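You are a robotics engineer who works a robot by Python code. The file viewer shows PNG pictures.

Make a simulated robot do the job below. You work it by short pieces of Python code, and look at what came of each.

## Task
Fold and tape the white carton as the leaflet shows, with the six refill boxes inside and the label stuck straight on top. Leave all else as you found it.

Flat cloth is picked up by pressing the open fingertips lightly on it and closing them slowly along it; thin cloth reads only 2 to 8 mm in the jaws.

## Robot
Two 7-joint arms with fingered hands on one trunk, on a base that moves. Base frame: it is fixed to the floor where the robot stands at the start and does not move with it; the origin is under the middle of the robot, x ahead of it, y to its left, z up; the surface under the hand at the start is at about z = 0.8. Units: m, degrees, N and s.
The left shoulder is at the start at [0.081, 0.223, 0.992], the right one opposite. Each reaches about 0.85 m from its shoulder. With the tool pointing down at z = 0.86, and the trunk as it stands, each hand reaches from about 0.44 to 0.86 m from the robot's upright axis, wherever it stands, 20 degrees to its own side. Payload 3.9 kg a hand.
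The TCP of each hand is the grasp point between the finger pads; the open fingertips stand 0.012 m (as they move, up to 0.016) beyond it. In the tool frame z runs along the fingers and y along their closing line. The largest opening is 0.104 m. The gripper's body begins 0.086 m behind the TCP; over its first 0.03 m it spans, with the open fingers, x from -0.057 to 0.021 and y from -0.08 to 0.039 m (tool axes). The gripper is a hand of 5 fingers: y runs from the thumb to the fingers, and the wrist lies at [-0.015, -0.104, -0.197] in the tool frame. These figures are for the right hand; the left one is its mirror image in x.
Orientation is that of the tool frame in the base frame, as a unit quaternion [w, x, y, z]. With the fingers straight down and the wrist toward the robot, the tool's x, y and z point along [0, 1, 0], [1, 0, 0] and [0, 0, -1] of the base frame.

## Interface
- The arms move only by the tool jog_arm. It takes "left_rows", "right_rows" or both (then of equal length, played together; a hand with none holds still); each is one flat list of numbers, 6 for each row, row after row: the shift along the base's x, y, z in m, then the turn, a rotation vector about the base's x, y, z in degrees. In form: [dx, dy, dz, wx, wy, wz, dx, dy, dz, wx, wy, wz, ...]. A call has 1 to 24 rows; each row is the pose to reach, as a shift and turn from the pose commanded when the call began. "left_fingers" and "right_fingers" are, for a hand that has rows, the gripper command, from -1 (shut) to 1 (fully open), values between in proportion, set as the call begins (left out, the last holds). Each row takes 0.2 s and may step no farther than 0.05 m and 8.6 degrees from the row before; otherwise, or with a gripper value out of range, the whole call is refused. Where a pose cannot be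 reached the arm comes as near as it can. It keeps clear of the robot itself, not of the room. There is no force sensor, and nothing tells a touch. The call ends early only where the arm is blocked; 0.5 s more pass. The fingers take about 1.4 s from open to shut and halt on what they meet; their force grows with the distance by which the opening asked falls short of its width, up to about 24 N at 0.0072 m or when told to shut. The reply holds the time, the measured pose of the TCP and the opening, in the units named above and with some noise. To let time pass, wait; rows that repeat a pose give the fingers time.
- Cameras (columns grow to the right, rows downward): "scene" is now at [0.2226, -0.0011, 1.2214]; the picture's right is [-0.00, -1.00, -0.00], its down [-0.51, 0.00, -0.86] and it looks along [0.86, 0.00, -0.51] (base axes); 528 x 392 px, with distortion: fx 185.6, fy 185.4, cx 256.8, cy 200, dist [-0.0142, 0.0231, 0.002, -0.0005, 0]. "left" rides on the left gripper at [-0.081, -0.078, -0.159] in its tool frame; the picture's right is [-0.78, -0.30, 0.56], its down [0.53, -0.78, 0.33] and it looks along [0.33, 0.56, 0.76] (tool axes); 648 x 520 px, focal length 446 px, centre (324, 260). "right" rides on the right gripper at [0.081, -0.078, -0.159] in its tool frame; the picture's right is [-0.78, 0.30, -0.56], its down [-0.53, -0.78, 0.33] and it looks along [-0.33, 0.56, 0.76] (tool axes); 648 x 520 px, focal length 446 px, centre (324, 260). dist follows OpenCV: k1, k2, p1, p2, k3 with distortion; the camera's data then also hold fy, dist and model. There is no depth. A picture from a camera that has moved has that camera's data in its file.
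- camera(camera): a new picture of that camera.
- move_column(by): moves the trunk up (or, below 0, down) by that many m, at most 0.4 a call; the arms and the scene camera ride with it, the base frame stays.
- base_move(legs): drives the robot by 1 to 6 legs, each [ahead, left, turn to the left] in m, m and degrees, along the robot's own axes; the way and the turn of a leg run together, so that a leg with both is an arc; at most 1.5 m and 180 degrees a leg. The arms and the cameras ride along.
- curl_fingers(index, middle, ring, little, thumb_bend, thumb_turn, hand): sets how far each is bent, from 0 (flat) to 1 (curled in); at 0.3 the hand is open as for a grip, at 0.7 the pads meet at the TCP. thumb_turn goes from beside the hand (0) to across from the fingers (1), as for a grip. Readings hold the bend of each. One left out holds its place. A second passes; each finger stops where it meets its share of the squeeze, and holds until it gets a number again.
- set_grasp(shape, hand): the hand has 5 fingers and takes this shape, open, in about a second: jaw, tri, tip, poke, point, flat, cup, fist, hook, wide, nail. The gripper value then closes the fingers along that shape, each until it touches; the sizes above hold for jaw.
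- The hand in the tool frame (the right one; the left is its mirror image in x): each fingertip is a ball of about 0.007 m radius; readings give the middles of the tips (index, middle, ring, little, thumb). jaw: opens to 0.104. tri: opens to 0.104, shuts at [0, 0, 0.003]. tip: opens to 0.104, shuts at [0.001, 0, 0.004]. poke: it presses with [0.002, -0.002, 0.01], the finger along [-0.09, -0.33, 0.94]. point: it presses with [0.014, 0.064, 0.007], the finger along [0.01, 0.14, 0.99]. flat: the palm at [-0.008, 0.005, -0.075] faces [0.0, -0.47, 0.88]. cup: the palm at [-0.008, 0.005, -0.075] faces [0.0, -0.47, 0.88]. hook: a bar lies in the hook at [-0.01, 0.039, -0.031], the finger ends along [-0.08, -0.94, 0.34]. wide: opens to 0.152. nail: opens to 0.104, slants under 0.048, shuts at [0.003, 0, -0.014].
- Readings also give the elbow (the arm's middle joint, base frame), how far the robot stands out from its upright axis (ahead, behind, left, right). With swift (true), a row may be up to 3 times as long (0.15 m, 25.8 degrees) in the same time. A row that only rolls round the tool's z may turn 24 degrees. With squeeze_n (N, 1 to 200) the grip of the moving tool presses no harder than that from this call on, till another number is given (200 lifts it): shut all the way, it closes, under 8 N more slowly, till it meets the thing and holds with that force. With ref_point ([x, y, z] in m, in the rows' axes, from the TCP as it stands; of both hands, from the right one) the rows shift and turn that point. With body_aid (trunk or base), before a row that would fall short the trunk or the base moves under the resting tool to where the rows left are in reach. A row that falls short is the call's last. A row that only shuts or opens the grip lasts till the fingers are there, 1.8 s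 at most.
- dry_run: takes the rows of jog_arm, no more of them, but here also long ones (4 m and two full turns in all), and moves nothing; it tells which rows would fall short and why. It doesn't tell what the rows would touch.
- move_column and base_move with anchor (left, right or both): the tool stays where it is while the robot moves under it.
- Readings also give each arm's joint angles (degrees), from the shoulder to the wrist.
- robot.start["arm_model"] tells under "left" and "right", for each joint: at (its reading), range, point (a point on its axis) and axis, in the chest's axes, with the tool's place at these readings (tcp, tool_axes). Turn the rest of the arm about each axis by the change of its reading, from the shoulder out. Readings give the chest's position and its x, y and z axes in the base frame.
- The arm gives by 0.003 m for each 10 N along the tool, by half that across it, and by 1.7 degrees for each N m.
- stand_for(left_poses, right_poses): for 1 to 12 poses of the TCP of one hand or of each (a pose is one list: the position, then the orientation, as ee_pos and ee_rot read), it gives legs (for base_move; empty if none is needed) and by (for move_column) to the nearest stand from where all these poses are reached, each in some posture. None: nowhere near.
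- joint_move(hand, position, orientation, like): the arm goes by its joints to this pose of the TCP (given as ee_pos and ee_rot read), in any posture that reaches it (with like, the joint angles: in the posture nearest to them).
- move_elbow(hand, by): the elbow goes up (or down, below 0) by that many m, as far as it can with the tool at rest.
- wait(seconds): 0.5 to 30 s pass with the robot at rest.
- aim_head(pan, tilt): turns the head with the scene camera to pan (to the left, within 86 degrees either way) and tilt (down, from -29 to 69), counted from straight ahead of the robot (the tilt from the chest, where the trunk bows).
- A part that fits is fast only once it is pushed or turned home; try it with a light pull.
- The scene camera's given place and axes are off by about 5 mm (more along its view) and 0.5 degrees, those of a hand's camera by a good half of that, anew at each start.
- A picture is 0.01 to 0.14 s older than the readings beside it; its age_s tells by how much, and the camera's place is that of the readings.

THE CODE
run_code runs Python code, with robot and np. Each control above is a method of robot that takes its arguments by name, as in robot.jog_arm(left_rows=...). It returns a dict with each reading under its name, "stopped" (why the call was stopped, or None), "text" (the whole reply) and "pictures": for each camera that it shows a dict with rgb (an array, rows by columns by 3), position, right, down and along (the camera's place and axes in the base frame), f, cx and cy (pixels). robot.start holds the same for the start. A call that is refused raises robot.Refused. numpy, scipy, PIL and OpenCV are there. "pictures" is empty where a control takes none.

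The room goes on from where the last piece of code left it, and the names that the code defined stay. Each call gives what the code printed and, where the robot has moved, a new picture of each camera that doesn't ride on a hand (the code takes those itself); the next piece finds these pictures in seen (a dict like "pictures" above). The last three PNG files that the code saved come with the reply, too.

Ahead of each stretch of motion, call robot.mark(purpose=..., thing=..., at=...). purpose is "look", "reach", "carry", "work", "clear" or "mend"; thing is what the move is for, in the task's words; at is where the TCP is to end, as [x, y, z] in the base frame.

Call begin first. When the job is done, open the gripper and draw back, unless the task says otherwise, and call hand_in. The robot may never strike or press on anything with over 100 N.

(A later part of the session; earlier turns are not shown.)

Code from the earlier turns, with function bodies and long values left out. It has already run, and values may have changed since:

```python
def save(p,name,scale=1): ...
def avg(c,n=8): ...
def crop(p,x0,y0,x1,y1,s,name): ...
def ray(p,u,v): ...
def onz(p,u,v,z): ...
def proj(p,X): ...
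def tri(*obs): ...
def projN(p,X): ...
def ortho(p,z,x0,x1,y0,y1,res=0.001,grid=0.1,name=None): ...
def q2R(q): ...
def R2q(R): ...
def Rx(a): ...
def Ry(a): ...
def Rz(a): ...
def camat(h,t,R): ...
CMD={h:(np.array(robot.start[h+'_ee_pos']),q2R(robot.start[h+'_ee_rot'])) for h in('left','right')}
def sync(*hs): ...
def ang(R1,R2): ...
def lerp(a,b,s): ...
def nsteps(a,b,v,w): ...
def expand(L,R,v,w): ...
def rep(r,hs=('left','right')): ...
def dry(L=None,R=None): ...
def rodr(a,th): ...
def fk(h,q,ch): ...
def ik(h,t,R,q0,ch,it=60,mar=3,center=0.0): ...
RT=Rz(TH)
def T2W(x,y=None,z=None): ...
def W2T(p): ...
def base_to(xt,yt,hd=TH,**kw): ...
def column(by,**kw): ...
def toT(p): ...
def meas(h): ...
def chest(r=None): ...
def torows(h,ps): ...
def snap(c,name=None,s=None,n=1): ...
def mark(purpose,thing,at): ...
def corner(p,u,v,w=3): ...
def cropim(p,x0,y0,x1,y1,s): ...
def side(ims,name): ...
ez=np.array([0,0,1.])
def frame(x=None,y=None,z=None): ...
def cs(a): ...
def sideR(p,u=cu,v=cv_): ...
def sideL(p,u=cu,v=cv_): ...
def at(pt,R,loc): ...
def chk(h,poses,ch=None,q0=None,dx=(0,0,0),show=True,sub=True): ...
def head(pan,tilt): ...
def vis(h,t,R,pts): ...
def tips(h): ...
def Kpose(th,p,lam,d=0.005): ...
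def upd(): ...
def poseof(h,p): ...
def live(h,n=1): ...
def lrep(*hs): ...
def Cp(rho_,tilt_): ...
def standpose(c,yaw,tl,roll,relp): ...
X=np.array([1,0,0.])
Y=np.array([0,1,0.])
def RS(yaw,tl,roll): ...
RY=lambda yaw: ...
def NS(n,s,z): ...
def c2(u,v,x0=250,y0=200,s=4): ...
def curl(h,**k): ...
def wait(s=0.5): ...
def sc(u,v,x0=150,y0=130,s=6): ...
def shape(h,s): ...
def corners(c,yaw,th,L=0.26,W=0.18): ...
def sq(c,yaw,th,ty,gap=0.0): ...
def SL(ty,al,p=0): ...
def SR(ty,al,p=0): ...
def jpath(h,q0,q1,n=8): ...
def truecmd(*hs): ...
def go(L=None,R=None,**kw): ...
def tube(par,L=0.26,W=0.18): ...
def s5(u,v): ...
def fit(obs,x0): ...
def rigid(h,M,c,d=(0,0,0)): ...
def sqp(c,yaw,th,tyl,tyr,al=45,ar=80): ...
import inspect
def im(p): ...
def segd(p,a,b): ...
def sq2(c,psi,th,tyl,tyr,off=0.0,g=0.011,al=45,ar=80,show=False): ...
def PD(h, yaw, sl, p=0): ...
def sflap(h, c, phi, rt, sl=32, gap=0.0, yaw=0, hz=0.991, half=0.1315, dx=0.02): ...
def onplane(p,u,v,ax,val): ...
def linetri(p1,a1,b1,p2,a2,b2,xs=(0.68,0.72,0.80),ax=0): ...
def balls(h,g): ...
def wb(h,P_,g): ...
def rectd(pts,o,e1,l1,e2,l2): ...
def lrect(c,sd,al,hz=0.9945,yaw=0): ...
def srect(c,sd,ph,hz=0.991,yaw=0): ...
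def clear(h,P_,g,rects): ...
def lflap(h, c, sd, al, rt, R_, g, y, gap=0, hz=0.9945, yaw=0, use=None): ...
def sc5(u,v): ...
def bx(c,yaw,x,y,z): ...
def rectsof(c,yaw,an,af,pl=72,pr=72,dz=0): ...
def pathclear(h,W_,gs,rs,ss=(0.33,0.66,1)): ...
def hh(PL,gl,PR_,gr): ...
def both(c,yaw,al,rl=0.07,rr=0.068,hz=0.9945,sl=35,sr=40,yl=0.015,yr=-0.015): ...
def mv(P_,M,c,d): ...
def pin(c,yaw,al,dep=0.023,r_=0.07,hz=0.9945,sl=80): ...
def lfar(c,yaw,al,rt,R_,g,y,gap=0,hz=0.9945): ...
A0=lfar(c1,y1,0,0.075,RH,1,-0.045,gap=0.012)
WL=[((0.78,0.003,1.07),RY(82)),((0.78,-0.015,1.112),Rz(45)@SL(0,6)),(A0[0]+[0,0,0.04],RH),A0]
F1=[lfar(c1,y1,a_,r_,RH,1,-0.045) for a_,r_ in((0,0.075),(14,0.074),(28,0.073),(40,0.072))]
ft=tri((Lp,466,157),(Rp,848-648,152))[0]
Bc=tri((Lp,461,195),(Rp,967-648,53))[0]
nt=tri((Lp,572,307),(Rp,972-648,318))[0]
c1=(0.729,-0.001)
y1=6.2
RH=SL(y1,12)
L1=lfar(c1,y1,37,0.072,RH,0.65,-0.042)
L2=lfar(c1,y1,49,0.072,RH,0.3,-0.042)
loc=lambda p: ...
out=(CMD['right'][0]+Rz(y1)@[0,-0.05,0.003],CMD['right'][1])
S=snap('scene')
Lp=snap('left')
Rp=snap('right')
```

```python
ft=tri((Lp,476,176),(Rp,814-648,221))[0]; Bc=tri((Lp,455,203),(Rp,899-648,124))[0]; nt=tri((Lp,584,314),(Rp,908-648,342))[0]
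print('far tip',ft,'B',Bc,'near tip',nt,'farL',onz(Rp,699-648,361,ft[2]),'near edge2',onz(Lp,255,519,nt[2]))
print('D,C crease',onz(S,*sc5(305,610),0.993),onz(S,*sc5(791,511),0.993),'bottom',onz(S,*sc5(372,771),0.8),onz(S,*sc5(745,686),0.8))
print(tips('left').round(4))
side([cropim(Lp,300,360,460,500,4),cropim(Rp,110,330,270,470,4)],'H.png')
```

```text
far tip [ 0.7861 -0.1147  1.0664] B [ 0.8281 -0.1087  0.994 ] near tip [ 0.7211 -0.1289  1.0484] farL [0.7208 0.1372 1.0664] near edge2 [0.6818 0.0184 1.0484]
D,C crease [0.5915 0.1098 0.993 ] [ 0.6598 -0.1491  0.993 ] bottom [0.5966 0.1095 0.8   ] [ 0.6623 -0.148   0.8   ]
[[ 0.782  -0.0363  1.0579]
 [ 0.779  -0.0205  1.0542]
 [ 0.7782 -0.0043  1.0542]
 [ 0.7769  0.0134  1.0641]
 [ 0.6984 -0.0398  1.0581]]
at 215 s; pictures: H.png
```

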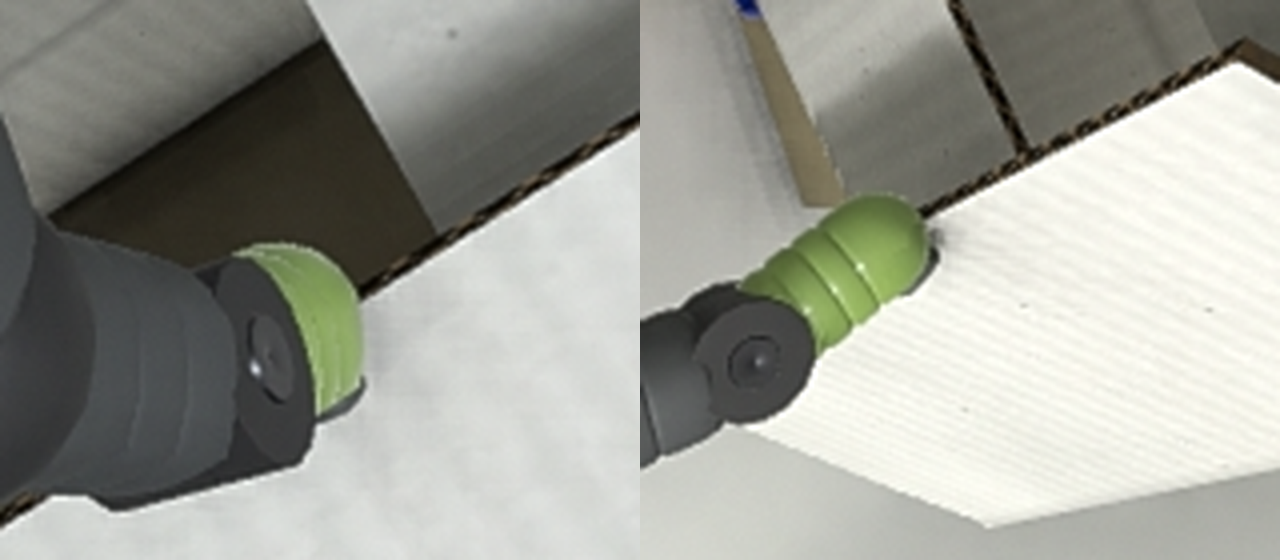

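```python
c1=(0.709,-0.003); y1=14.7
def Rb(yaw,al): return Rz(yaw)@Ry(al+8)@Rz(-25)@SR(0,80)
GR=-0.72
rb=lambda c,yaw,al,gap=0,rt=0.064: lflap('right',c,-1,al,rt,Rb(yaw,al),GR,-0.092,gap=gap,yaw=yaw)
B0=rb(c1,y1,52,0.008)
WR=[(B0[0]+Rz(y1)@[0,-0.058,0.002],lerp(CMD['right'],B0,0.7)[1]),B0,rb(c1,y1,52)]
rs=rectsof(c1,y1,52,33,88,88)
pathclear('right',WR,[GR]*4,rs)
c2_=(0.715,-0.003)
seq=[(c1,y1,54,44,0.2),(c1,13,58,57,0.1),(c2_,11,73,73,0.0),(c2_,10,89,89,-0.05)]
QL=[];QR=[]
for c_,yw,an,af,g_ in seq:
    QL.append(lfar(c_,yw,af,0.066 if af<80 else 0.062,SL(yw-3,10),g_,-0.04)); QR.append(rb(c_,yw,an))
    print(QL[-1][0].round(3),QR[-1][0].round(3),clear('left',QL[-1],g_,rectsof(c_,yw,an,af,90,90)),'|',clear('right',QR[-1],GR,rectsof(c_,yw,an,af,90,90)),hh(QL[-1],g_,QR[-1],GR))
print(CMD['left'][0])
_=dry(L=[CMD['left']]*3+QL,R=WR+QR)
```

```text
r 0 0.33 near:12(itip) far:72(idip) sl:185(mtip) sr:28(rtip)
r 0 0.66 near:14(itip) far:80(idip) sl:187(mtip) sr:36(rtip)
r 0 1 near:23(itip) far:90(idip) sl:190(mtip) sr:44(rtip)
r 1 0.33 near:13(itip) far:85(idip) sl:172(mtip) sr:38(rtip)
r 1 0.66 near:8(idip) far:81(ipip) sl:154(mtip) sr:36(rdip)
r 1 1 near:8(idip) far:78(ipip) sl:136(mtip) sr:35(ldip)
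r 2 0.33 near:5(idip) far:77(ipip) sl:135(mtip) sr:33(ldip)
r 2 0.66 near:3(idip) far:75(ipip) sl:135(mtip) sr:30(ldip)
r 2 1 near:-0(idip) far:74(ipip) sl:134(ttip) sr:28(ldip)
[ 0.732 -0.029  1.057] [ 0.676 -0.107  1.054] near:-4(ttip) far:0(mtip) sl:65(rtip) sr:49(mtip) | near:-0(idip) far:58(ipip) sl:135(mtip) sr:28(ldip) hands 51 (tip_,ttip)
[ 0.723 -0.031  1.047] [ 0.676 -0.105  1.052] near:-3(ttip) far:-0(mtip) sl:59(ltip) sr:40(mtip) | near:-0(idip) far:41(ipip) sl:134(ttip) sr:28(ldip) hands 45 (tip_,ttip)
[ 0.72  -0.033  1.033] [ 0.692 -0.102  1.04 ] near:4(ttip) far:-0(mtip) sl:46(ltip) sr:26(itip) | near:0(idip) far:21(ipip) sl:129(ttip) sr:21(mdip) hands 39 (tip_,ttip)
[ 0.719 -0.034  1.016] [ 0.701 -0.099  1.025] near:4(ttip) far:-0(mtip) sl:33(ltip) sr:9(itip) | near:0(idip) far:13(ipip) sl:123(ttip) sr:5(idip) hands 40 (tip_,ttip)
[ 0.7369 -0.0348  1.0575]
every row is in reach
left fingertips at the last pose, as now bent (base frame): [[0.716, -0.259, 1.014], [0.718, -0.242, 1.01], [0.722, -0.226, 1.011], [0.726, -0.21, 1.02], [0.636, -0.238, 1.013]]
right fingertips at the last pose, as now bent (base frame): [[0.644, -0.304, 1.009], [0.627, -0.304, 1.012], [0.61, -0.308, 1.016], [0.598, -0.322, 1.022], [0.643, -0.293, 1.037]]
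at 215 s; pictures: scene
```

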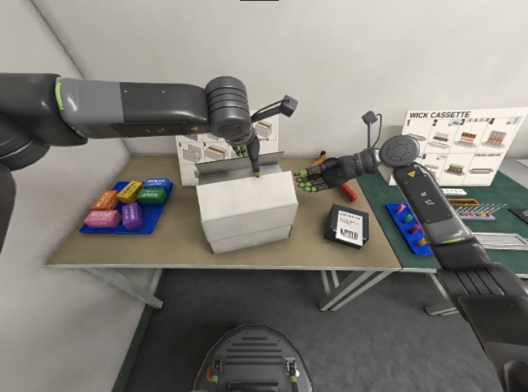

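```python
seq=[(c1,14.5,54,44,0.069),(c1,14,58,57,0.063),(c1,13,73,73,0.054),(c1,12.5,89,89,0.051)]
QL=[];QR=[]
for c_,yw,an,af,r_ in seq:
    QL.append(lfar(c_,yw,af,r_,SL(min(yw,9),8),0.3,-0.04)); QR.append(rb(c_,yw,an))
    print(QL[-1][0].round(3),QR[-1][0].round(3),clear('left',QL[-1],0.3,rectsof(c_,yw,an,af,90,90)),hh(QL[-1],0.3,QR[-1],GR))
mark('work','long bottom flaps of the white carton',QR[-1][0])
go(R=WR,v=[0.02,0.018,0.006],quiet=True)
go(L=QL,R=QR,v=0.007)
lrep('left','right')
S=snap('scene'); Lp=snap('left'); Rp=snap('right')
side([im(Lp),im(Rp)],'H.png')
side([cropim(S,140,100,350,270,5)],'S.png')
```

```text
[ 0.727 -0.028  1.058] [ 0.675 -0.107  1.054] near:2(ttip) far:0(mtip) sl:68(rtip) sr:51(mtip) hands 51 (tip_,ttip)
[ 0.72  -0.03   1.045] [ 0.678 -0.106  1.052] near:-1(ttip) far:-0(mtip) sl:58(rtip) sr:38(itip) hands 45 (tip_,ttip)
[ 0.719 -0.032  1.028] [ 0.69  -0.102  1.04 ] near:2(ttip) far:-0(mtip) sl:45(ltip) sr:22(itip) hands 41 (tip_,ttip)
[ 0.716 -0.033  1.014] [ 0.699 -0.1    1.025] near:3(ttip) far:-0(mtip) sl:34(ltip) sr:8(itip) hands 42 (tip_,ttip)
t 220.4
 left: pos [ 0.7179 -0.0312  1.021 ] err [1.9 1.4 6.5]mm 1.1deg w=0.0682 q=[107.9, 20.7, -101.7, 105.8, -116.6, 76.9, -77.9]
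 right: pos [ 0.7    -0.099   1.0275] err [0.9 0.7 3. ]mm 0.2deg w=0.0164 q=[79.6, 28.6, -63.1, 74.6, -74.6, 103.9, -58.9]
 live left [ 0.7185 -0.0318  1.0203] err [2.5 0.9 5.8] 0.92 bend [0.44, 0.44, 0.44, 0.46, 0.43, 0.99] 
   tips [[0.7601, -0.0317, 1.0181], [0.7568, -0.0153, 1.0164], [0.677, -0.0388, 1.0164]]
 live right [ 0.701  -0.0975  1.0278] err [1.9 2.3 3.3] 0.26 bend [0.65, 0.64, 0.64, 0.65, 0.64, 1.0] 
   tips [[0.7044, -0.0978, 1.0125], [0.6888, -0.1045, 1.016], [0.6998, -0.0879, 1.0409]]
at 220 s; pictures: scene, H.png, S.png
```

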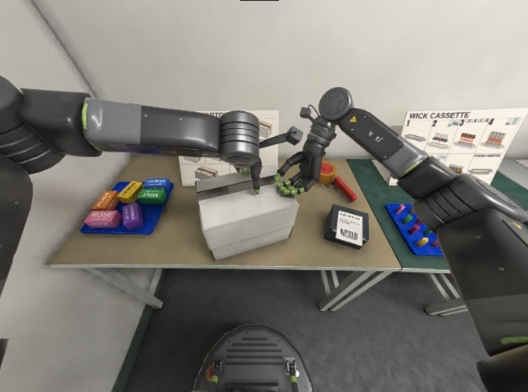

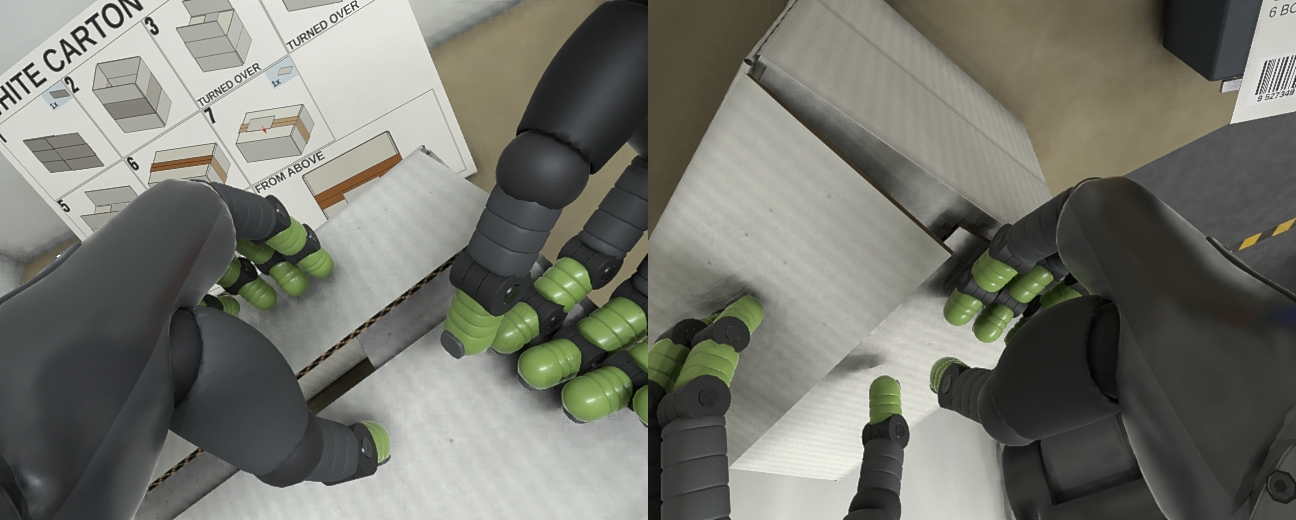

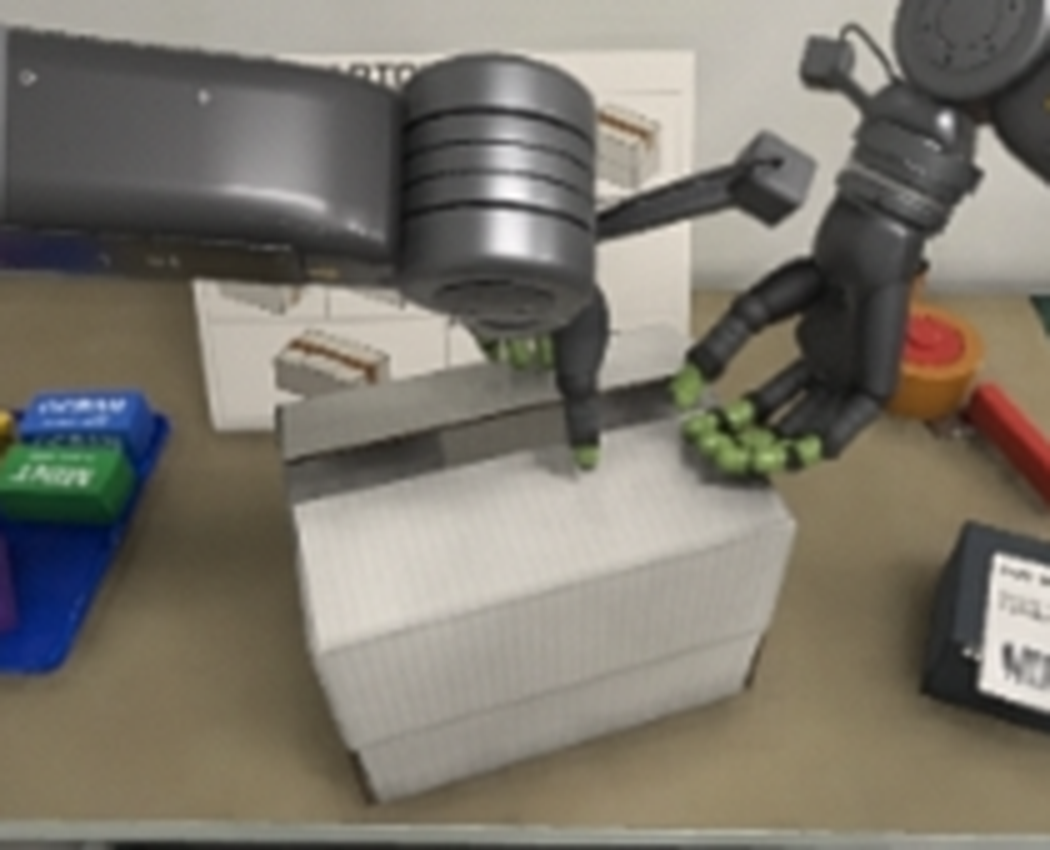

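```python
Bc=tri((Lp,424,149),(Rp,752-648,62))[0]; print('B',Bc)
print('far edge',linetri(Lp,(150,490),(465,250),Rp,(950-648,255),(732-648,467),xs=(-0.11,0,0.1),ax=1).round(4))
print('near edge',linetri(Lp,(196,519),(445,320),Rp,(963-648,252),(950-648,262),xs=(-0.11,0,0.1),ax=1).round(4))
print('near corner',onz(Rp,963-648,247,1.002),onz(Lp,196,519,1.002),onz(Lp,445,320,1.002))
print('D,C crease',onz(S,*sc5(320,653),0.995),onz(S,*sc5(795,519),0.995),'bottom',onz(S,*sc5(377,801),0.8),onz(S,*sc5(745,685),0.8))
print('D by right cam',onz(Rp,838-648,480,0.996))
```

```text
B [ 0.8243 -0.0942  0.9909]
far edge [[ 0.7416 -0.11    1.0232]
 [ 0.7018  0.      1.0234]
 [ 0.6655  0.1     1.0237]]
near edge [[ 0.7295 -0.11    1.0088]
 [ 0.6921  0.      0.993 ]
 [ 0.6581  0.1     0.9787]]
near corner [ 0.7278 -0.1145  1.002 ] [0.6653 0.057  1.002 ] [ 0.7197 -0.0783  1.002 ]
D,C crease [0.5648 0.0974 0.995 ] [ 0.6531 -0.1498  0.995 ] bottom [0.576  0.1036 0.8   ] [ 0.6639 -0.1479  0.8   ]
D by right cam [0.5733 0.0852 0.996 ]
at 220 s; pictures: none, as the robot has not moved
```

```python
c1=(0.6935,-0.003); y1=20
seq=[((0.697,-0.003),20,72,68,0.047),((0.712,-0.002),19,63,61,0.056),((0.733,0.0),18,61,59,0.058)]
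QL=[];QR=[]
for c_,yw,an,af,r_ in seq:
    QL.append(lfar(c_,yw,af,r_,SL(10,8),0.3,-0.037)); QR.append(lflap('right',c_,-1,an,0.066,Rz(13)@Ry(an+8)@Rz(-25)@SR(0,80),GR,-0.095,yaw=yw))
    print(QL[-1][0].round(3),QR[-1][0].round(3),clear('left',QL[-1],0.3,rectsof(c_,yw,an,af,90,90)),hh(QL[-1],0.3,QR[-1],GR))
print(CMD['left'][0],CMD['right'][0])
r=dry(L=QL,R=QR)
```

```text
[ 0.717 -0.02   1.029] [ 0.692 -0.105  1.041] near:-2(ttip) far:0(mtip) sl:44(ltip) sr:23(itip) hands 55 (tip_,ttip)
[ 0.728 -0.022  1.038] [ 0.697 -0.107  1.048] near:-3(ttip) far:0(mtip) sl:51(rtip) sr:31(itip) hands 54 (tip_,ttip)
[ 0.748 -0.021  1.04 ] [ 0.715 -0.105  1.05 ] near:-3(ttip) far:0(mtip) sl:53(rtip) sr:34(itip) hands 53 (tip_,ttip)
[ 0.716  -0.0326  1.0145] [ 0.6991 -0.0998  1.0245]
every row is in reach
left fingertips at the last pose, as now bent (base frame): [[0.748, -0.253, 1.037], [0.75, -0.237, 1.036], [0.754, -0.219, 1.036], [0.753, -0.203, 1.046], [0.667, -0.237, 1.038]]
right fingertips at the last pose, as now bent (base frame): [[0.662, -0.314, 1.038], [0.646, -0.315, 1.033], [0.63, -0.32, 1.029], [0.616, -0.334, 1.029], [0.647, -0.302, 1.062]]
at 220 s; pictures: scene
```

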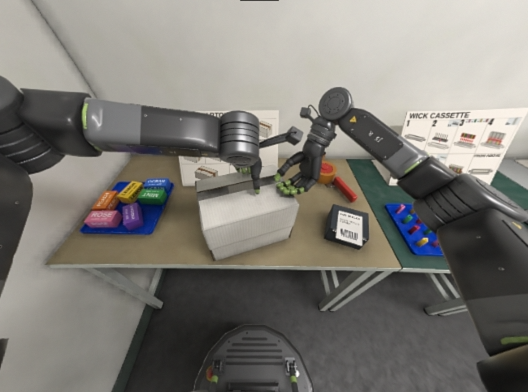

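```python
QL=[lfar(c_,yw,af,r_,SL(10,8),0.3,-0.048) for c_,yw,an,af,r_ in seq]
mark('carry','white carton',QL[-1][0])
go(L=QL,R=QR,v=0.008)
lrep('left','right')
S=snap('scene'); Lp=snap('left'); Rp=snap('right')
side([im(Lp),im(Rp)],'H.png')
side([cropim(S,140,100,350,270,5)],'S.png')
```

```text
t 222.5
 left: pos [ 0.7529 -0.0315  1.0407] err [ 1.7 -0.2  0.3]mm 0.4deg w=0.0675 q=[108.5, 19.5, -100.1, 97.0, -112.4, 75.6, -85.2]
 right: pos [ 0.7137 -0.1044  1.0502] err [-1.1  0.8  0.2]mm 0.4deg w=0.0164 q=[76.4, 38.6, -58.5, 94.4, -86.9, 86.4, -63.2]
 live left [ 0.7518 -0.0311  1.0406] err [0.7 0.1 0.3] 0.51 bend [0.44, 0.45, 0.44, 0.45, 0.43, 0.99] 
   tips [[0.7933, -0.0303, 1.0375], [0.7888, -0.0144, 1.0347], [0.7103, -0.0388, 1.0378]]
 live right [ 0.7145 -0.1032  1.0492] err [-0.3  2.  -0.8] 0.26 bend [0.65, 0.64, 0.64, 0.65, 0.63, 1.0] 
   tips [[0.7245, -0.1019, 1.0372], [0.7099, -0.1093, 1.032], [0.7072, -0.095, 1.0612]]
at 222 s; pictures: scene, H.png, S.png
```

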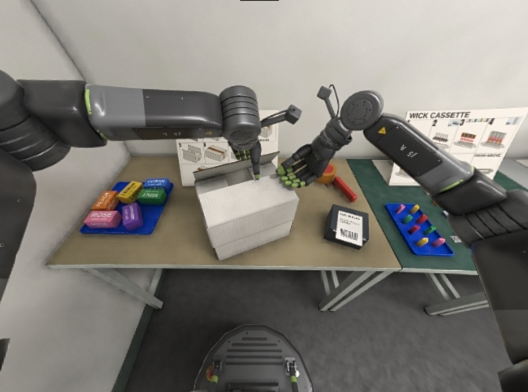

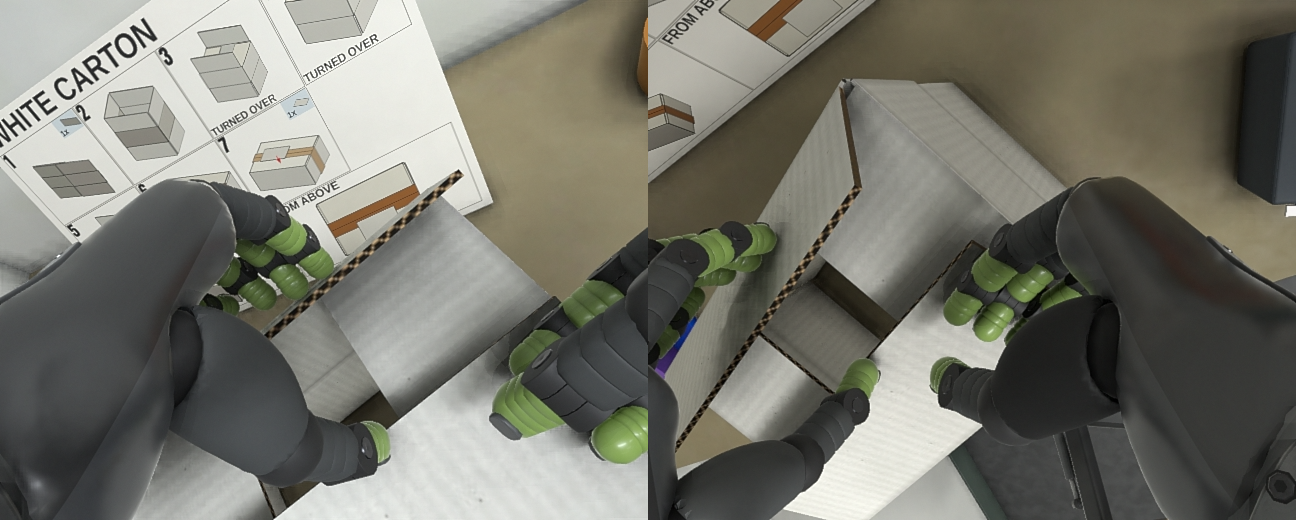

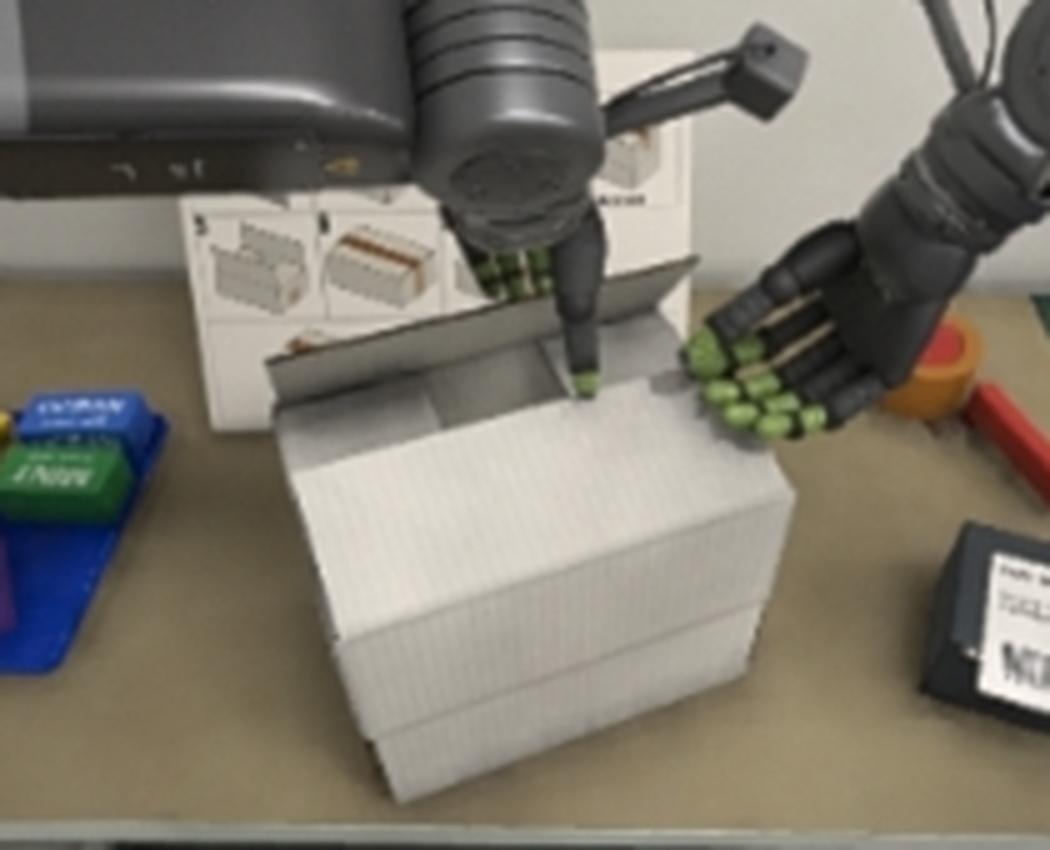

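```python
ft=tri((Lp,460,173),(Rp,859-648,188))[0]; Bc=onz(Rp,846-648,82,0.994); nt=tri((Lp,556,298),(Rp,973-648,242))[0]
print('far tip',ft,'B',Bc,'near tip',nt)
print('far edge',linetri(Lp,(268,336),(460,173),Rp,(859-648,188),(677-648,447),xs=(-0.11,0,0.1),ax=1).round(4))
print('D,C crease',onz(S,*sc5(340,640),0.995),onz(S,*sc5(796,493),0.995),'bottom',onz(S,*sc5(400,803),0.8),onz(S,*sc5(745,672),0.8))
print('table edge',onz(S,*sc5(400,828),0.8))
```

```text
far tip [ 0.7914 -0.1043  1.0659] B [ 0.8404 -0.0867  0.994 ] near tip [ 0.7481 -0.1201  1.0268]
far edge [[ 0.7943 -0.11    1.065 ]
 [ 0.7469  0.      1.0651]
 [ 0.7038  0.1     1.0652]]
D,C crease [0.5731 0.088  0.995 ] [ 0.673  -0.1539  0.995 ] bottom [0.5752 0.0876 0.8   ] [ 0.6749 -0.1497  0.8   ]
table edge [0.5584 0.0853 0.8   ]
at 222 s; pictures: none, as the robot has not moved
```

```python
c1=(0.7065,-0.003); y1=23
WL=[(CMD['left'][0]+[0.002,0,0.035],CMD['left'][1]),((0.735,0.0,1.115),SL(10,15)),((0.69,0.08,1.12),SL(12,28)),((0.66,0.12,1.12),SL(12,32))]
Rg=Ry(-22)@RY(-45)
WR=[(CMD['right'][0]+[-0.008,-0.012,0.035],CMD['right'][1]),((0.73,-0.2,1.09),lerp(CMD['right'],(X,Rg),0.35)[1]),((0.84,-0.30,1.04),lerp(CMD['right'],(X,Rg),0.8)[1]),((0.935,-0.365,0.98),Rg)]
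rs=rectsof(c1,y1,47,38,88,88)
pathclear('left',WL,[0.3]*5,rs,(0.5,1)); pathclear('right',WR[:2],[GR]*5,rs,(0.5,1))
r=dry(L=WL,R=WR)
_=chk('right',WR)
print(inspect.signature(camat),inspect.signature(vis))
```

```text
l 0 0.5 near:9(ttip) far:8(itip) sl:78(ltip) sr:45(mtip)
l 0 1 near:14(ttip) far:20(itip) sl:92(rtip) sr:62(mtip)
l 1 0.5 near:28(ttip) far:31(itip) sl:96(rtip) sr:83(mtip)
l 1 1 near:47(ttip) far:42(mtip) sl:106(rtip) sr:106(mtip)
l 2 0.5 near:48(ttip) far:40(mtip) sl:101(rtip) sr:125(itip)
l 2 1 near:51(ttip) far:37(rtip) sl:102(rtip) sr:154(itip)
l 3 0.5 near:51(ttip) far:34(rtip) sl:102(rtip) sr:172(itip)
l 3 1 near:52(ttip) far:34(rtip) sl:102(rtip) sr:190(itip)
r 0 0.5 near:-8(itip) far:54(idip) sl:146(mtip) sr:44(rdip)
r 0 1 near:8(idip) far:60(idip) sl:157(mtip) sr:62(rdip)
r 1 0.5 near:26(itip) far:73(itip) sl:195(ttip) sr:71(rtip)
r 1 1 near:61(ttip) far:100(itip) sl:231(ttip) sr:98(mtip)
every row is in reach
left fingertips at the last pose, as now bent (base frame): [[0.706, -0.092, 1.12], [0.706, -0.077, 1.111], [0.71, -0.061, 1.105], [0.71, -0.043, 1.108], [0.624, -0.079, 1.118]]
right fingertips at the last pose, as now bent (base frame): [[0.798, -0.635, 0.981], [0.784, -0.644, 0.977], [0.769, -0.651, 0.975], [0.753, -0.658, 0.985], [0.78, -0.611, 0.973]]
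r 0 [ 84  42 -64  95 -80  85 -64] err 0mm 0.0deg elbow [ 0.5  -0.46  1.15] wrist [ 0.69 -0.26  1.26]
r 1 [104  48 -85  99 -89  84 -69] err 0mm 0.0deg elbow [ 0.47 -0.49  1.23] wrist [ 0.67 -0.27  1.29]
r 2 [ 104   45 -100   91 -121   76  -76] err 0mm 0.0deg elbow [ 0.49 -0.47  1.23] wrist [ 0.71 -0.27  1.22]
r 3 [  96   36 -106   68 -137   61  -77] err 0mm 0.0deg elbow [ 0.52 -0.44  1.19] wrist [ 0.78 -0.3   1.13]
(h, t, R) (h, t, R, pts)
at 222 s; pictures: scene
```

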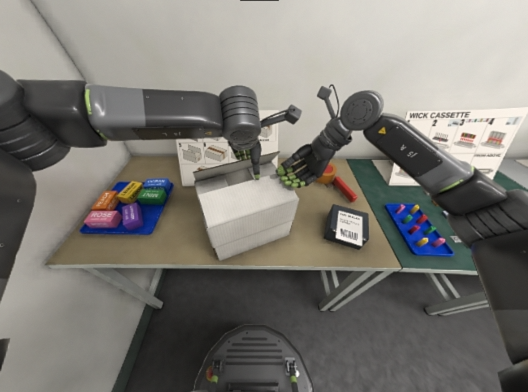

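```python
gp=[(1.11,-0.36,0.85),(1.11,-0.34,0.80),(0.99,-0.339,0.858),(0.94,-0.38,0.84),(0.82,-0.425,0.84)]
for t_,R_ in(((0.935,-0.365,0.98),Rg),((0.96,-0.42,0.96),Ry(-25)@RY(-30)),((0.97,-0.42,0.95),Ry(-25)@RY(-45)),((0.98,-0.40,0.95),Ry(-30)@RY(-60))):
    print(t_,np.round(vis('right',np.array(t_),R_,gp)).tolist(), (np.array(t_)+R_@[0.081,-0.078,-0.159]).round(3), chk('right',WR[:3]+[(t_,R_)],show=False)[1])
```

```text
Traceback (most recent call last):
  File "code120", line 4, in <module>
    print(t_,np.round(vis('right',np.array(t_),R_,gp)).tolist(), (np.array(t_)+R_@[0.081,-0.078,-0.159]).round(3), chk('right',WR[:3]+[(t_,R_)],show=False)[1])
             ~~~~~~~~^^^^^^^^^^^^^^^^^^^^^^^^^^^^^^^^^
ValueError: setting an array element with a sequence. The requested array has an inhomogeneous shape after 1 dimensions. The detected shape was (2,) + inhomogeneous part.
at 222 s; pictures: none, as the robot has not moved
```

```python
for t_,R_ in(((0.935,-0.365,0.98),Rg),((0.96,-0.42,0.96),Ry(-25)@RY(-30)),((0.97,-0.42,0.95),Ry(-25)@RY(-45)),((0.98,-0.40,0.95),Ry(-30)@RY(-60))):
    print(t_,vis('right',np.array(t_),R_,gp), (np.array(t_)+R_@[0.081,-0.078,-0.159]).round(3), chk('right',WR[:3]+[(t_,R_)],show=False)[1])
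```

```text
(0.935, -0.365, 0.98) (array([127.015 ,  96.455 , 108.1748,  10.5401, -50.    ], dtype=float32), {'position': array([ 0.8774, -0.2526,  1.1282]), 'right': array([-0.5251, -0.7566,  0.3895]), 'down': array([-0.7354,  0.1731, -0.655 ]), 'along': array([ 0.4283, -0.6304, -0.6473]), 'f': 445.6, 'cx': 324.0, 'cy': 260.0}) [ 0.877 -0.253  1.128] 0.017764555912159547
(0.96, -0.42, 0.96) (array([ 96.455,  56.345,  66.85 ,   0.955, -50.   ], dtype=float32), {'position': array([ 0.8683, -0.3109,  1.0927]), 'right': array([-0.3568, -0.8191,  0.4491]), 'down': array([-0.7121, -0.0728, -0.6982]), 'along': array([ 0.6047, -0.5689, -0.5573]), 'f': 445.6, 'cx': 324.0, 'cy': 260.0}) [ 0.868 -0.311  1.093] 0.03072074630881398
(0.97, -0.42, 0.95) (array([ 65.895,  34.38 ,  44.885, -50.   , -50.   ], dtype=float32), {'position': array([ 0.9047, -0.3076,  1.095 ]), 'right': array([-0.5448, -0.7566,  0.3614]), 'down': array([-0.7001,  0.1731, -0.6926]), 'along': array([ 0.4616, -0.6304, -0.624 ]), 'f': 445.6, 'cx': 324.0, 'cy': 260.0}) [ 0.905 -0.308  1.095] 0.02512616711231754
(0.98, -0.4, 0.95) (array([ 87.86,  68.76,  13.37, -50.  , -50.  ], dtype=float32), {'position': array([ 0.9275, -0.292 ,  1.1033]), 'right': array([-0.7337, -0.6426,  0.2205]), 'down': array([-0.5709,  0.4072, -0.7128]), 'along': array([ 0.3684, -0.649 , -0.6656]), 'f': 445.6, 'cx': 324.0, 'cy': 260.0}) [ 0.927 -0.292  1.103] 0.02212580773405013
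at 222 s; pictures: none, as the robot has not moved
```

```python
WR[0]=(CMD['right'][0]+[-0.016,-0.014,0.032],CMD['right'][1]); WR[3]=((0.95,-0.36,0.965),Rg)
mark('clear','white carton',WL[-1][0])
go(L=WL[:1],R=WR[:1],v=0.012,quiet=True)
mark('reach','tape gun',WR[-1][0])
go(L=WL[1:],R=WR[1:],rf=1,v=0.04)
S=snap('scene'); Lp=snap('left'); G1=snap('right','G1.png',2,n=3)
side([im(Lp)],'H.png')
```

```text
t 227.6
 left: pos [0.6607 0.121  1.1216] err [0.7 1.  1.6]mm 0.5deg w=0.0682 q=[112.1, 64.7, -89.8, 128.5, -104.9, 64.0, -86.4]
 right: pos [ 0.95   -0.3576  0.9631] err [ 0.   2.4 -1.9]mm 0.2deg w=0.1026 q=[82.3, 34.2, -82.5, 63.4, -149.3, 65.3, -87.6]
at 228 s; pictures: scene, G1.png, H.png
```

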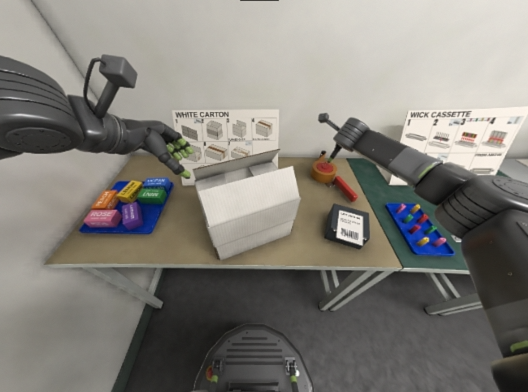

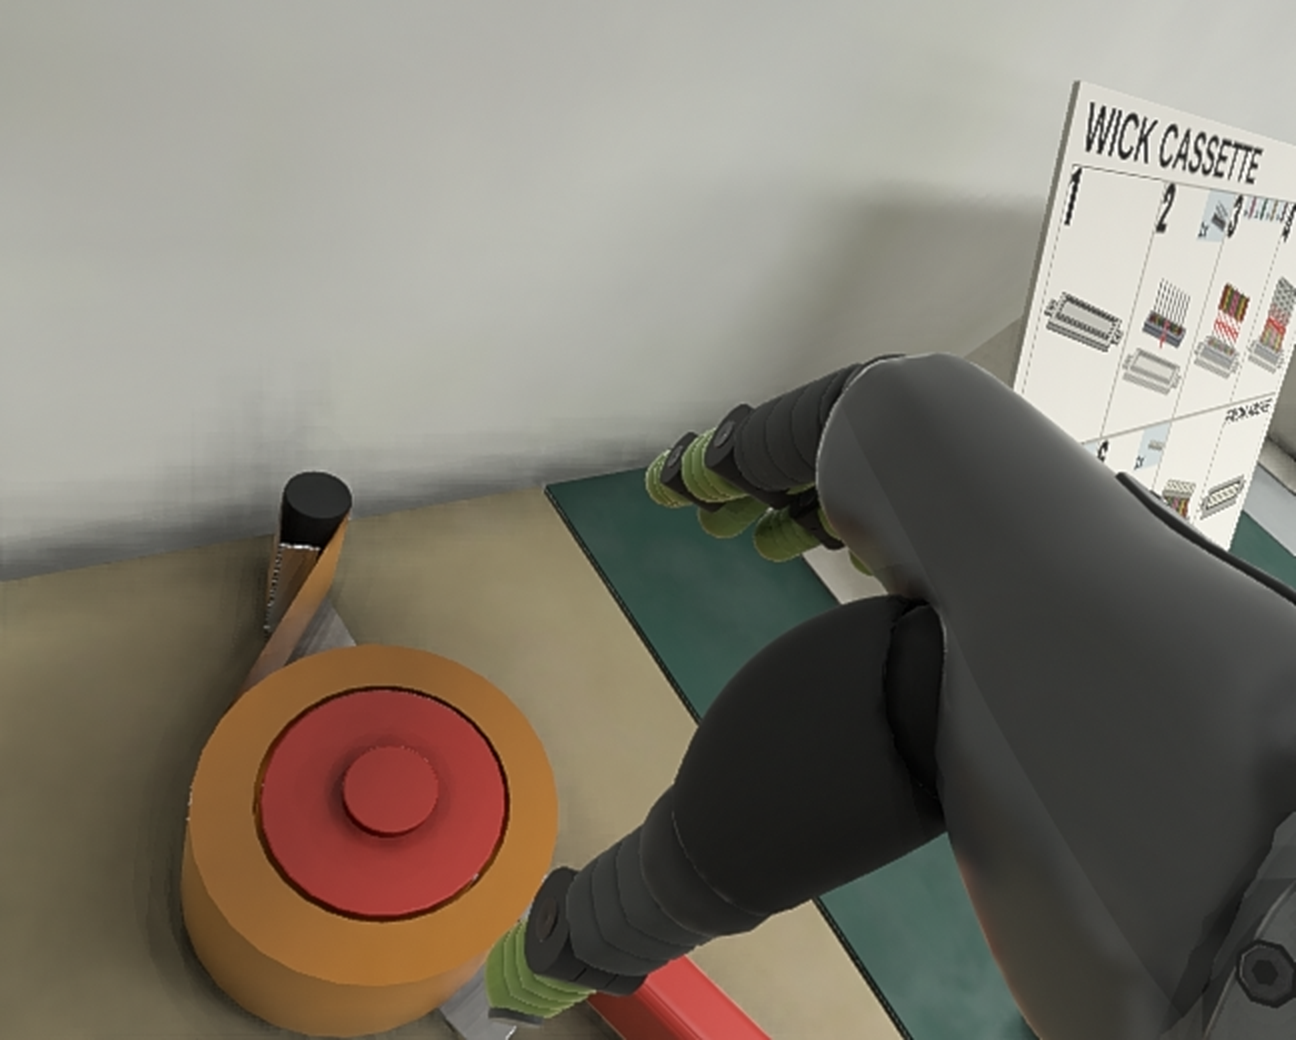

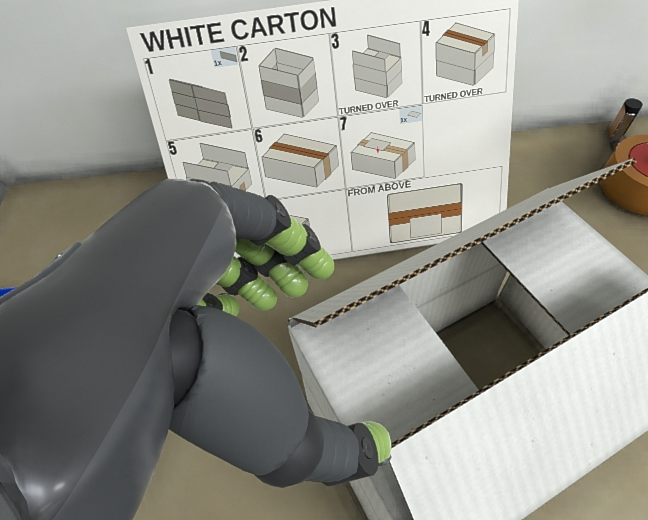

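```python
G1=snap('right',n=6); GL1=snap('left',n=6)
side([cropim(G1,105,225,205,365,8),cropim(GL1,590,85,648,215,8)],'H.png')
ortho(G1,0.852,0.90,1.14,-0.44,-0.26,res=0.00025,grid=0.02,name='O.png')
```

```text
at 228 s; pictures: H.png, O.png
```

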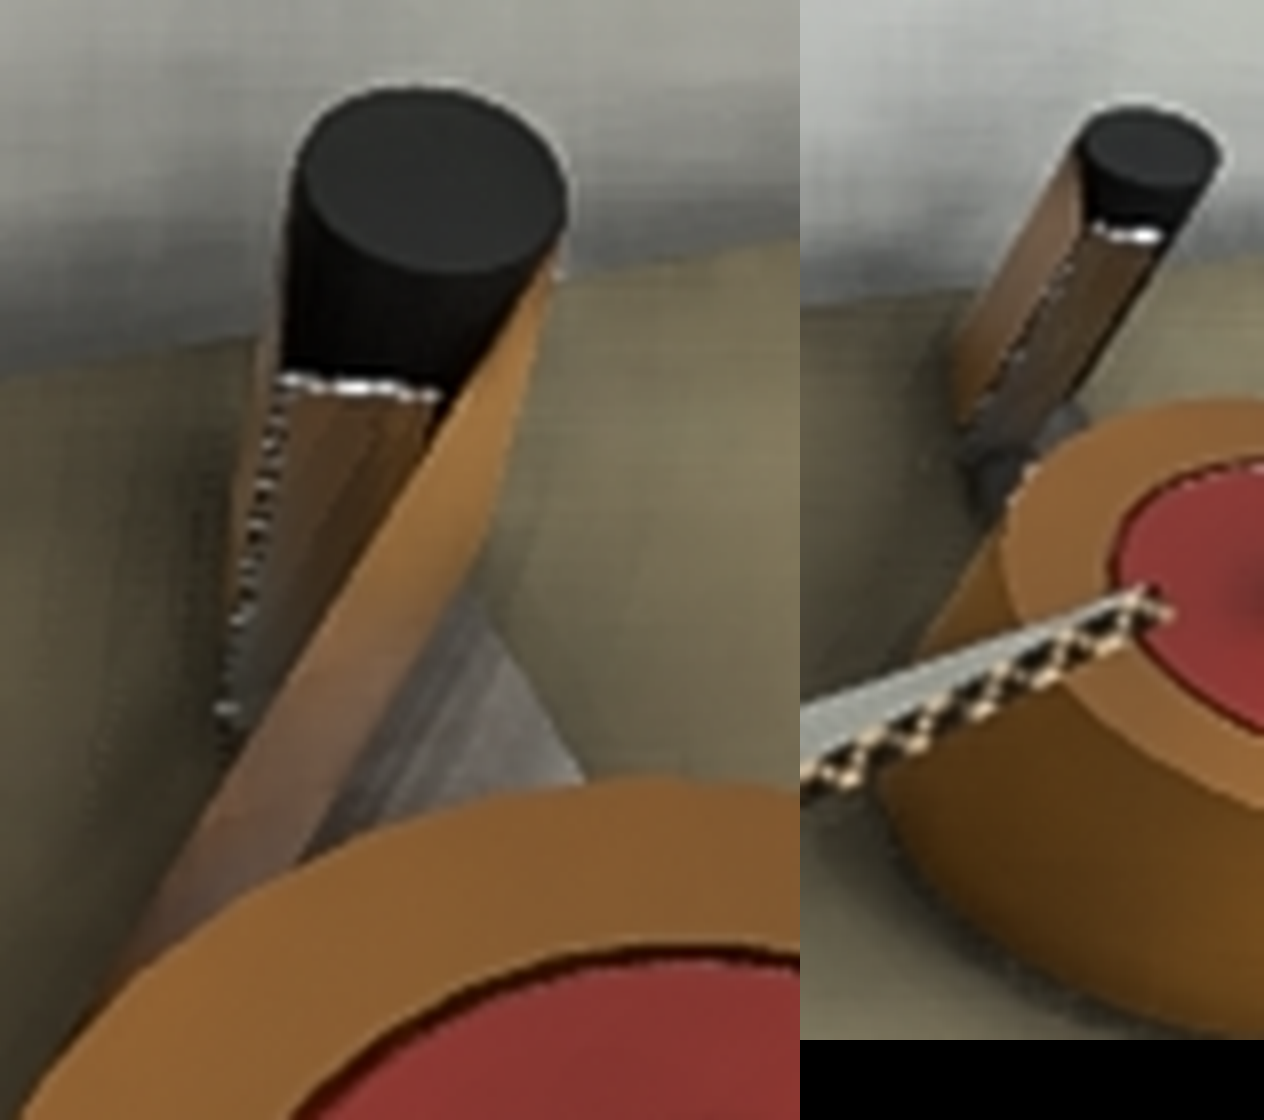

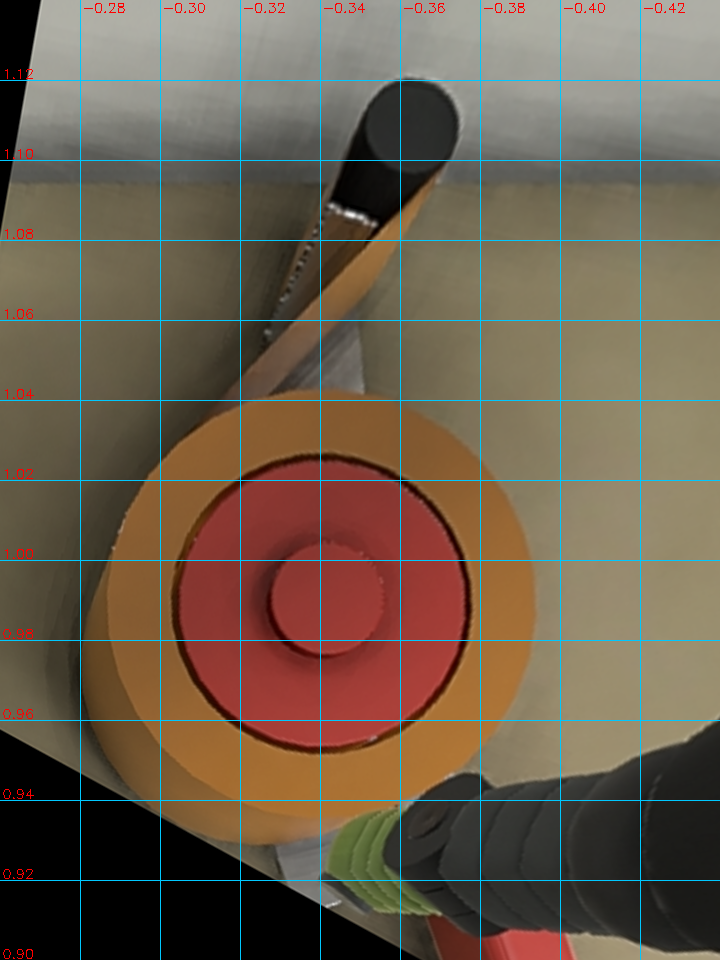

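```python
c8=lambda u,v:(105+u/8-0.44,225+v/8-0.44); l8=lambda u,v:(590+(u-800)/8-0.44,85+v/8-0.44)
print('roller top',tri((G1,*c8(432,181)),(GL1,*l8(1147,153))))
print('blade tip top',tri((G1,*c8(283,380)),(GL1,*l8(1093,231))),'blade root',tri((G1,*c8(441,397)),(GL1,*l8(1163,237))))
print('plate edge',onz(G1,*c8(468,595),0.803),onz(G1,*c8(587,783),0.803),'rear',onz(G1,221,506,0.803),onz(G1,233,519,0.803))
print('blade bottom',onz(G1,*c8(225,712),0.803), 'knob',onz(G1,195.3,394.5,0.858),onz(G1,192,401,0.853))
print('handle',onz(G1,343,479,0.84),onz(G1,385,519,0.84),onz(G1,315,494,0.84),onz(G1,342,519,0.84))
def standfor(L=(),R=()):
    f=lambda P_:[float(x) for x in list(T2W(P_[0]))+list(R2q(RT@P_[1]))]
    a={}
    if L: a['left_poses']=[f(p) for p in L]
    if R: a['right_poses']=[f(p) for p in R]
    r=robot.stand_for(**a); print(r['text'])
print(RT.round(3),T2W(np.array([1.,0,0])))
standfor(R=[(np.array([0.99,-0.34,0.83]),RY(-90)),(np.array([0.99,-0.34,0.93]),RY(-90))])
```

```text
roller top (array([ 1.1007, -0.3577,  0.8623]), [0.0007, 0.0007])
blade tip top (array([ 1.0811, -0.338 ,  0.8627]), [0.0004, 0.0004]) blade root (array([ 1.0772, -0.3495,  0.8624]), [0.0011, 0.0011])
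plate edge [ 1.0943 -0.3684  0.803 ] [ 1.0694 -0.3711  0.803 ] rear [ 0.9333 -0.3451  0.803 ] [ 0.9231 -0.3486  0.803 ]
blade bottom [ 1.0875 -0.3421  0.803 ] knob [ 0.9877 -0.3392  0.858 ] [ 0.9865 -0.3377  0.853 ]
handle [ 0.906  -0.4085  0.84  ] [ 0.8736 -0.4204  0.84  ] [ 0.9076 -0.3864  0.84  ] [ 0.8879 -0.3943  0.84  ]
[[ 0.955  0.296  0.   ]
 [-0.296  0.955 -0.   ]
 [-0.     0.     1.   ]] [ 0.9553 -0.2957  0.    ]
legs: [[0.225, 0.0, 0.0]]
by: -0.1
at 228 s; pictures: scene
```

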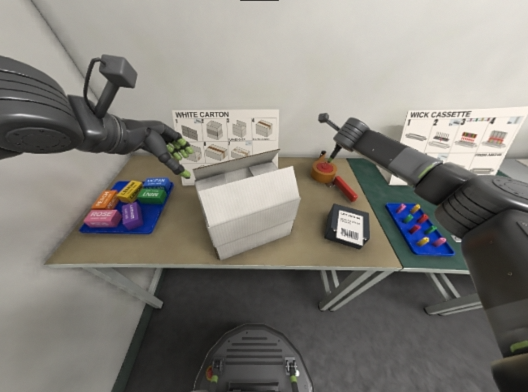

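```python
# gun frame: origin roller centre, columns n (nose), l (leading), a (knob side)
n0=np.array([0.982,-0.187,0]); n0/=np.linalg.norm(n0); l0=np.array([n0[1],-n0[0],0])
G0=(np.array([1.1085,-0.3625,0.828]),np.column_stack([n0,l0,ez]))
RG=Ry(-18)@RY(-90); TG=np.array([0.9885,-0.340,0.838])
def relgrip(Gp,Hp): return (Gp[1].T@(Hp[0]-Gp[0]),Gp[1].T@Hp[1])
REL=relgrip(G0,(TG,RG))
def gunpose(c,gam,y,z,tau,x=0):
    T_=Rz(gam)@Y; co,si=cs(tau); n=-co*ez-si*T_; l=co*T_-si*ez
    return (bx(c,gam,x,y,z),np.column_stack([n,l,np.cross(l,n)]))
def hand_of(Gp,rel=None):
    rel=rel or REL; return (Gp[0]+Gp[1]@rel[0],Gp[1]@rel[1])
def tapepath(c,gam,top):
    return [gunpose(c,gam,*k) for k in((-0.16,top-0.05,-35),(-0.145,top,-32),(-0.133,top+0.012,-22),(-0.08,top+0.012,-5),(0.05,top+0.012,15),(0.133,top+0.012,25),(0.145,top,30),(0.145,top-0.055,32),(0.16,top-0.06,-15))]
q,w_=chk('right',[((0.985,-0.34,0.92),RG),(TG,RG)],dx=(0.10,0,0))
for gam in(25,42):
    P_=[hand_of(g_) for g_ in tapepath((0.735,0.0),gam,0.998)]
    print('gam',gam); q1,_=chk('right',[(TG+[0,0,0.15],RG)],dx=(0.10,0,0),q0=q,show=False)
    chk('right',P_,dx=(0.01,0,0),q0=q1)
```

```text
r 0 [  93   25 -108   58 -119   85  -45] err 0mm 0.0deg elbow [ 0.65 -0.37  1.18] wrist [ 0.91 -0.24  1.1 ]
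r 1 [  85   20 -110   49 -122   77  -43] err 0mm 0.0deg elbow [ 0.65 -0.35  1.13] wrist [ 0.91 -0.24  1.02]
gam 25
r 0 [ 61  56 -63  85 -14  40  28] err 0mm 0.0deg elbow [ 0.43 -0.52  1.08] wrist [ 0.71 -0.4   1.07]
r 1 [ 69  58 -66  92 -20  35  38] err 0mm 0.0deg elbow [ 0.43 -0.52  1.11] wrist [ 0.7  -0.38  1.13]
r 2 [ 80  58 -74  99 -33  29  48] err 0mm 0.0deg elbow [ 0.44 -0.52  1.14] wrist [ 0.69 -0.35  1.18]
r 3 [106  52 -99 112 -72  16  86] err 0mm 0.0deg elbow [ 0.47 -0.5   1.22] wrist [ 0.64 -0.25  1.22]
r 4 [  90   21  -75  118 -128   59  127] err 0mm 0.0deg elbow [ 0.57 -0.36  1.17] wrist [ 0.55 -0.06  1.24]
r 5 [  94    1  -79  109 -134   72  132] err 0mm 0.0deg elbow [ 0.58 -0.24  1.19] wrist [0.5  0.05 1.24]
r 6 [  96   -4  -83  106 -135   73  133] err 0mm 0.0deg elbow [ 0.58 -0.21  1.2 ] wrist [0.49 0.08 1.23]
r 7 [  90   -6  -89  106 -143   73  135] err 0mm 0.0deg elbow [ 0.58 -0.2   1.17] wrist [0.48 0.09 1.17]
r 8 [  43    9  -50  118 -145   53  115] err 0mm 0.0deg elbow [ 0.48 -0.29  0.94] wrist [ 0.55 -0.06  1.12]
gam 42
r 0 [ 81  15 -57   5 -29  97  22] err 17mm 3.4deg elbow [ 0.57 -0.33  1.12] wrist [ 0.86 -0.4   1.07]
r 1 [ 87  14 -57   5 -32  99  26] err 31mm 6.2deg elbow [ 0.57 -0.32  1.16] wrist [ 0.87 -0.39  1.13]
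r 2 [ 91  12 -58   5 -38 100  23] err 49mm 9.9deg elbow [ 0.58 -0.31  1.18] wrist [ 0.88 -0.36  1.18]
r 3 [ 96   4 -58   5 -50 101  18] err 93mm 18.9deg elbow [ 0.58 -0.26  1.21] wrist [ 0.88 -0.28  1.24]
r 4 [106 -17 -56   5 -71  96  29] err 155mm 31.7deg elbow [ 0.55 -0.14  1.26] wrist [ 0.83 -0.04  1.33]
r 5 [108 -20 -79   5 -46  97  24] err 191mm 36.8deg elbow [ 0.54 -0.12  1.26] wrist [ 0.81 -0.01  1.34]
r 6 [106 -20 -80   5 -46  97  20] err 207mm 39.0deg elbow [ 0.55 -0.12  1.25] wrist [ 0.82 -0.01  1.32]
r 7 [ 95 -20 -81   5 -47  92   9] err 213mm 41.3deg elbow [ 0.55 -0.12  1.2 ] wrist [ 0.84 -0.01  1.21]
r 8 [ 83 -16 -16   5 -87  95  19] err 157mm 32.2deg elbow [ 0.57 -0.16  1.14] wrist [ 0.85 -0.07  1.1 ]
at 228 s; pictures: none, as the robot has not moved
```

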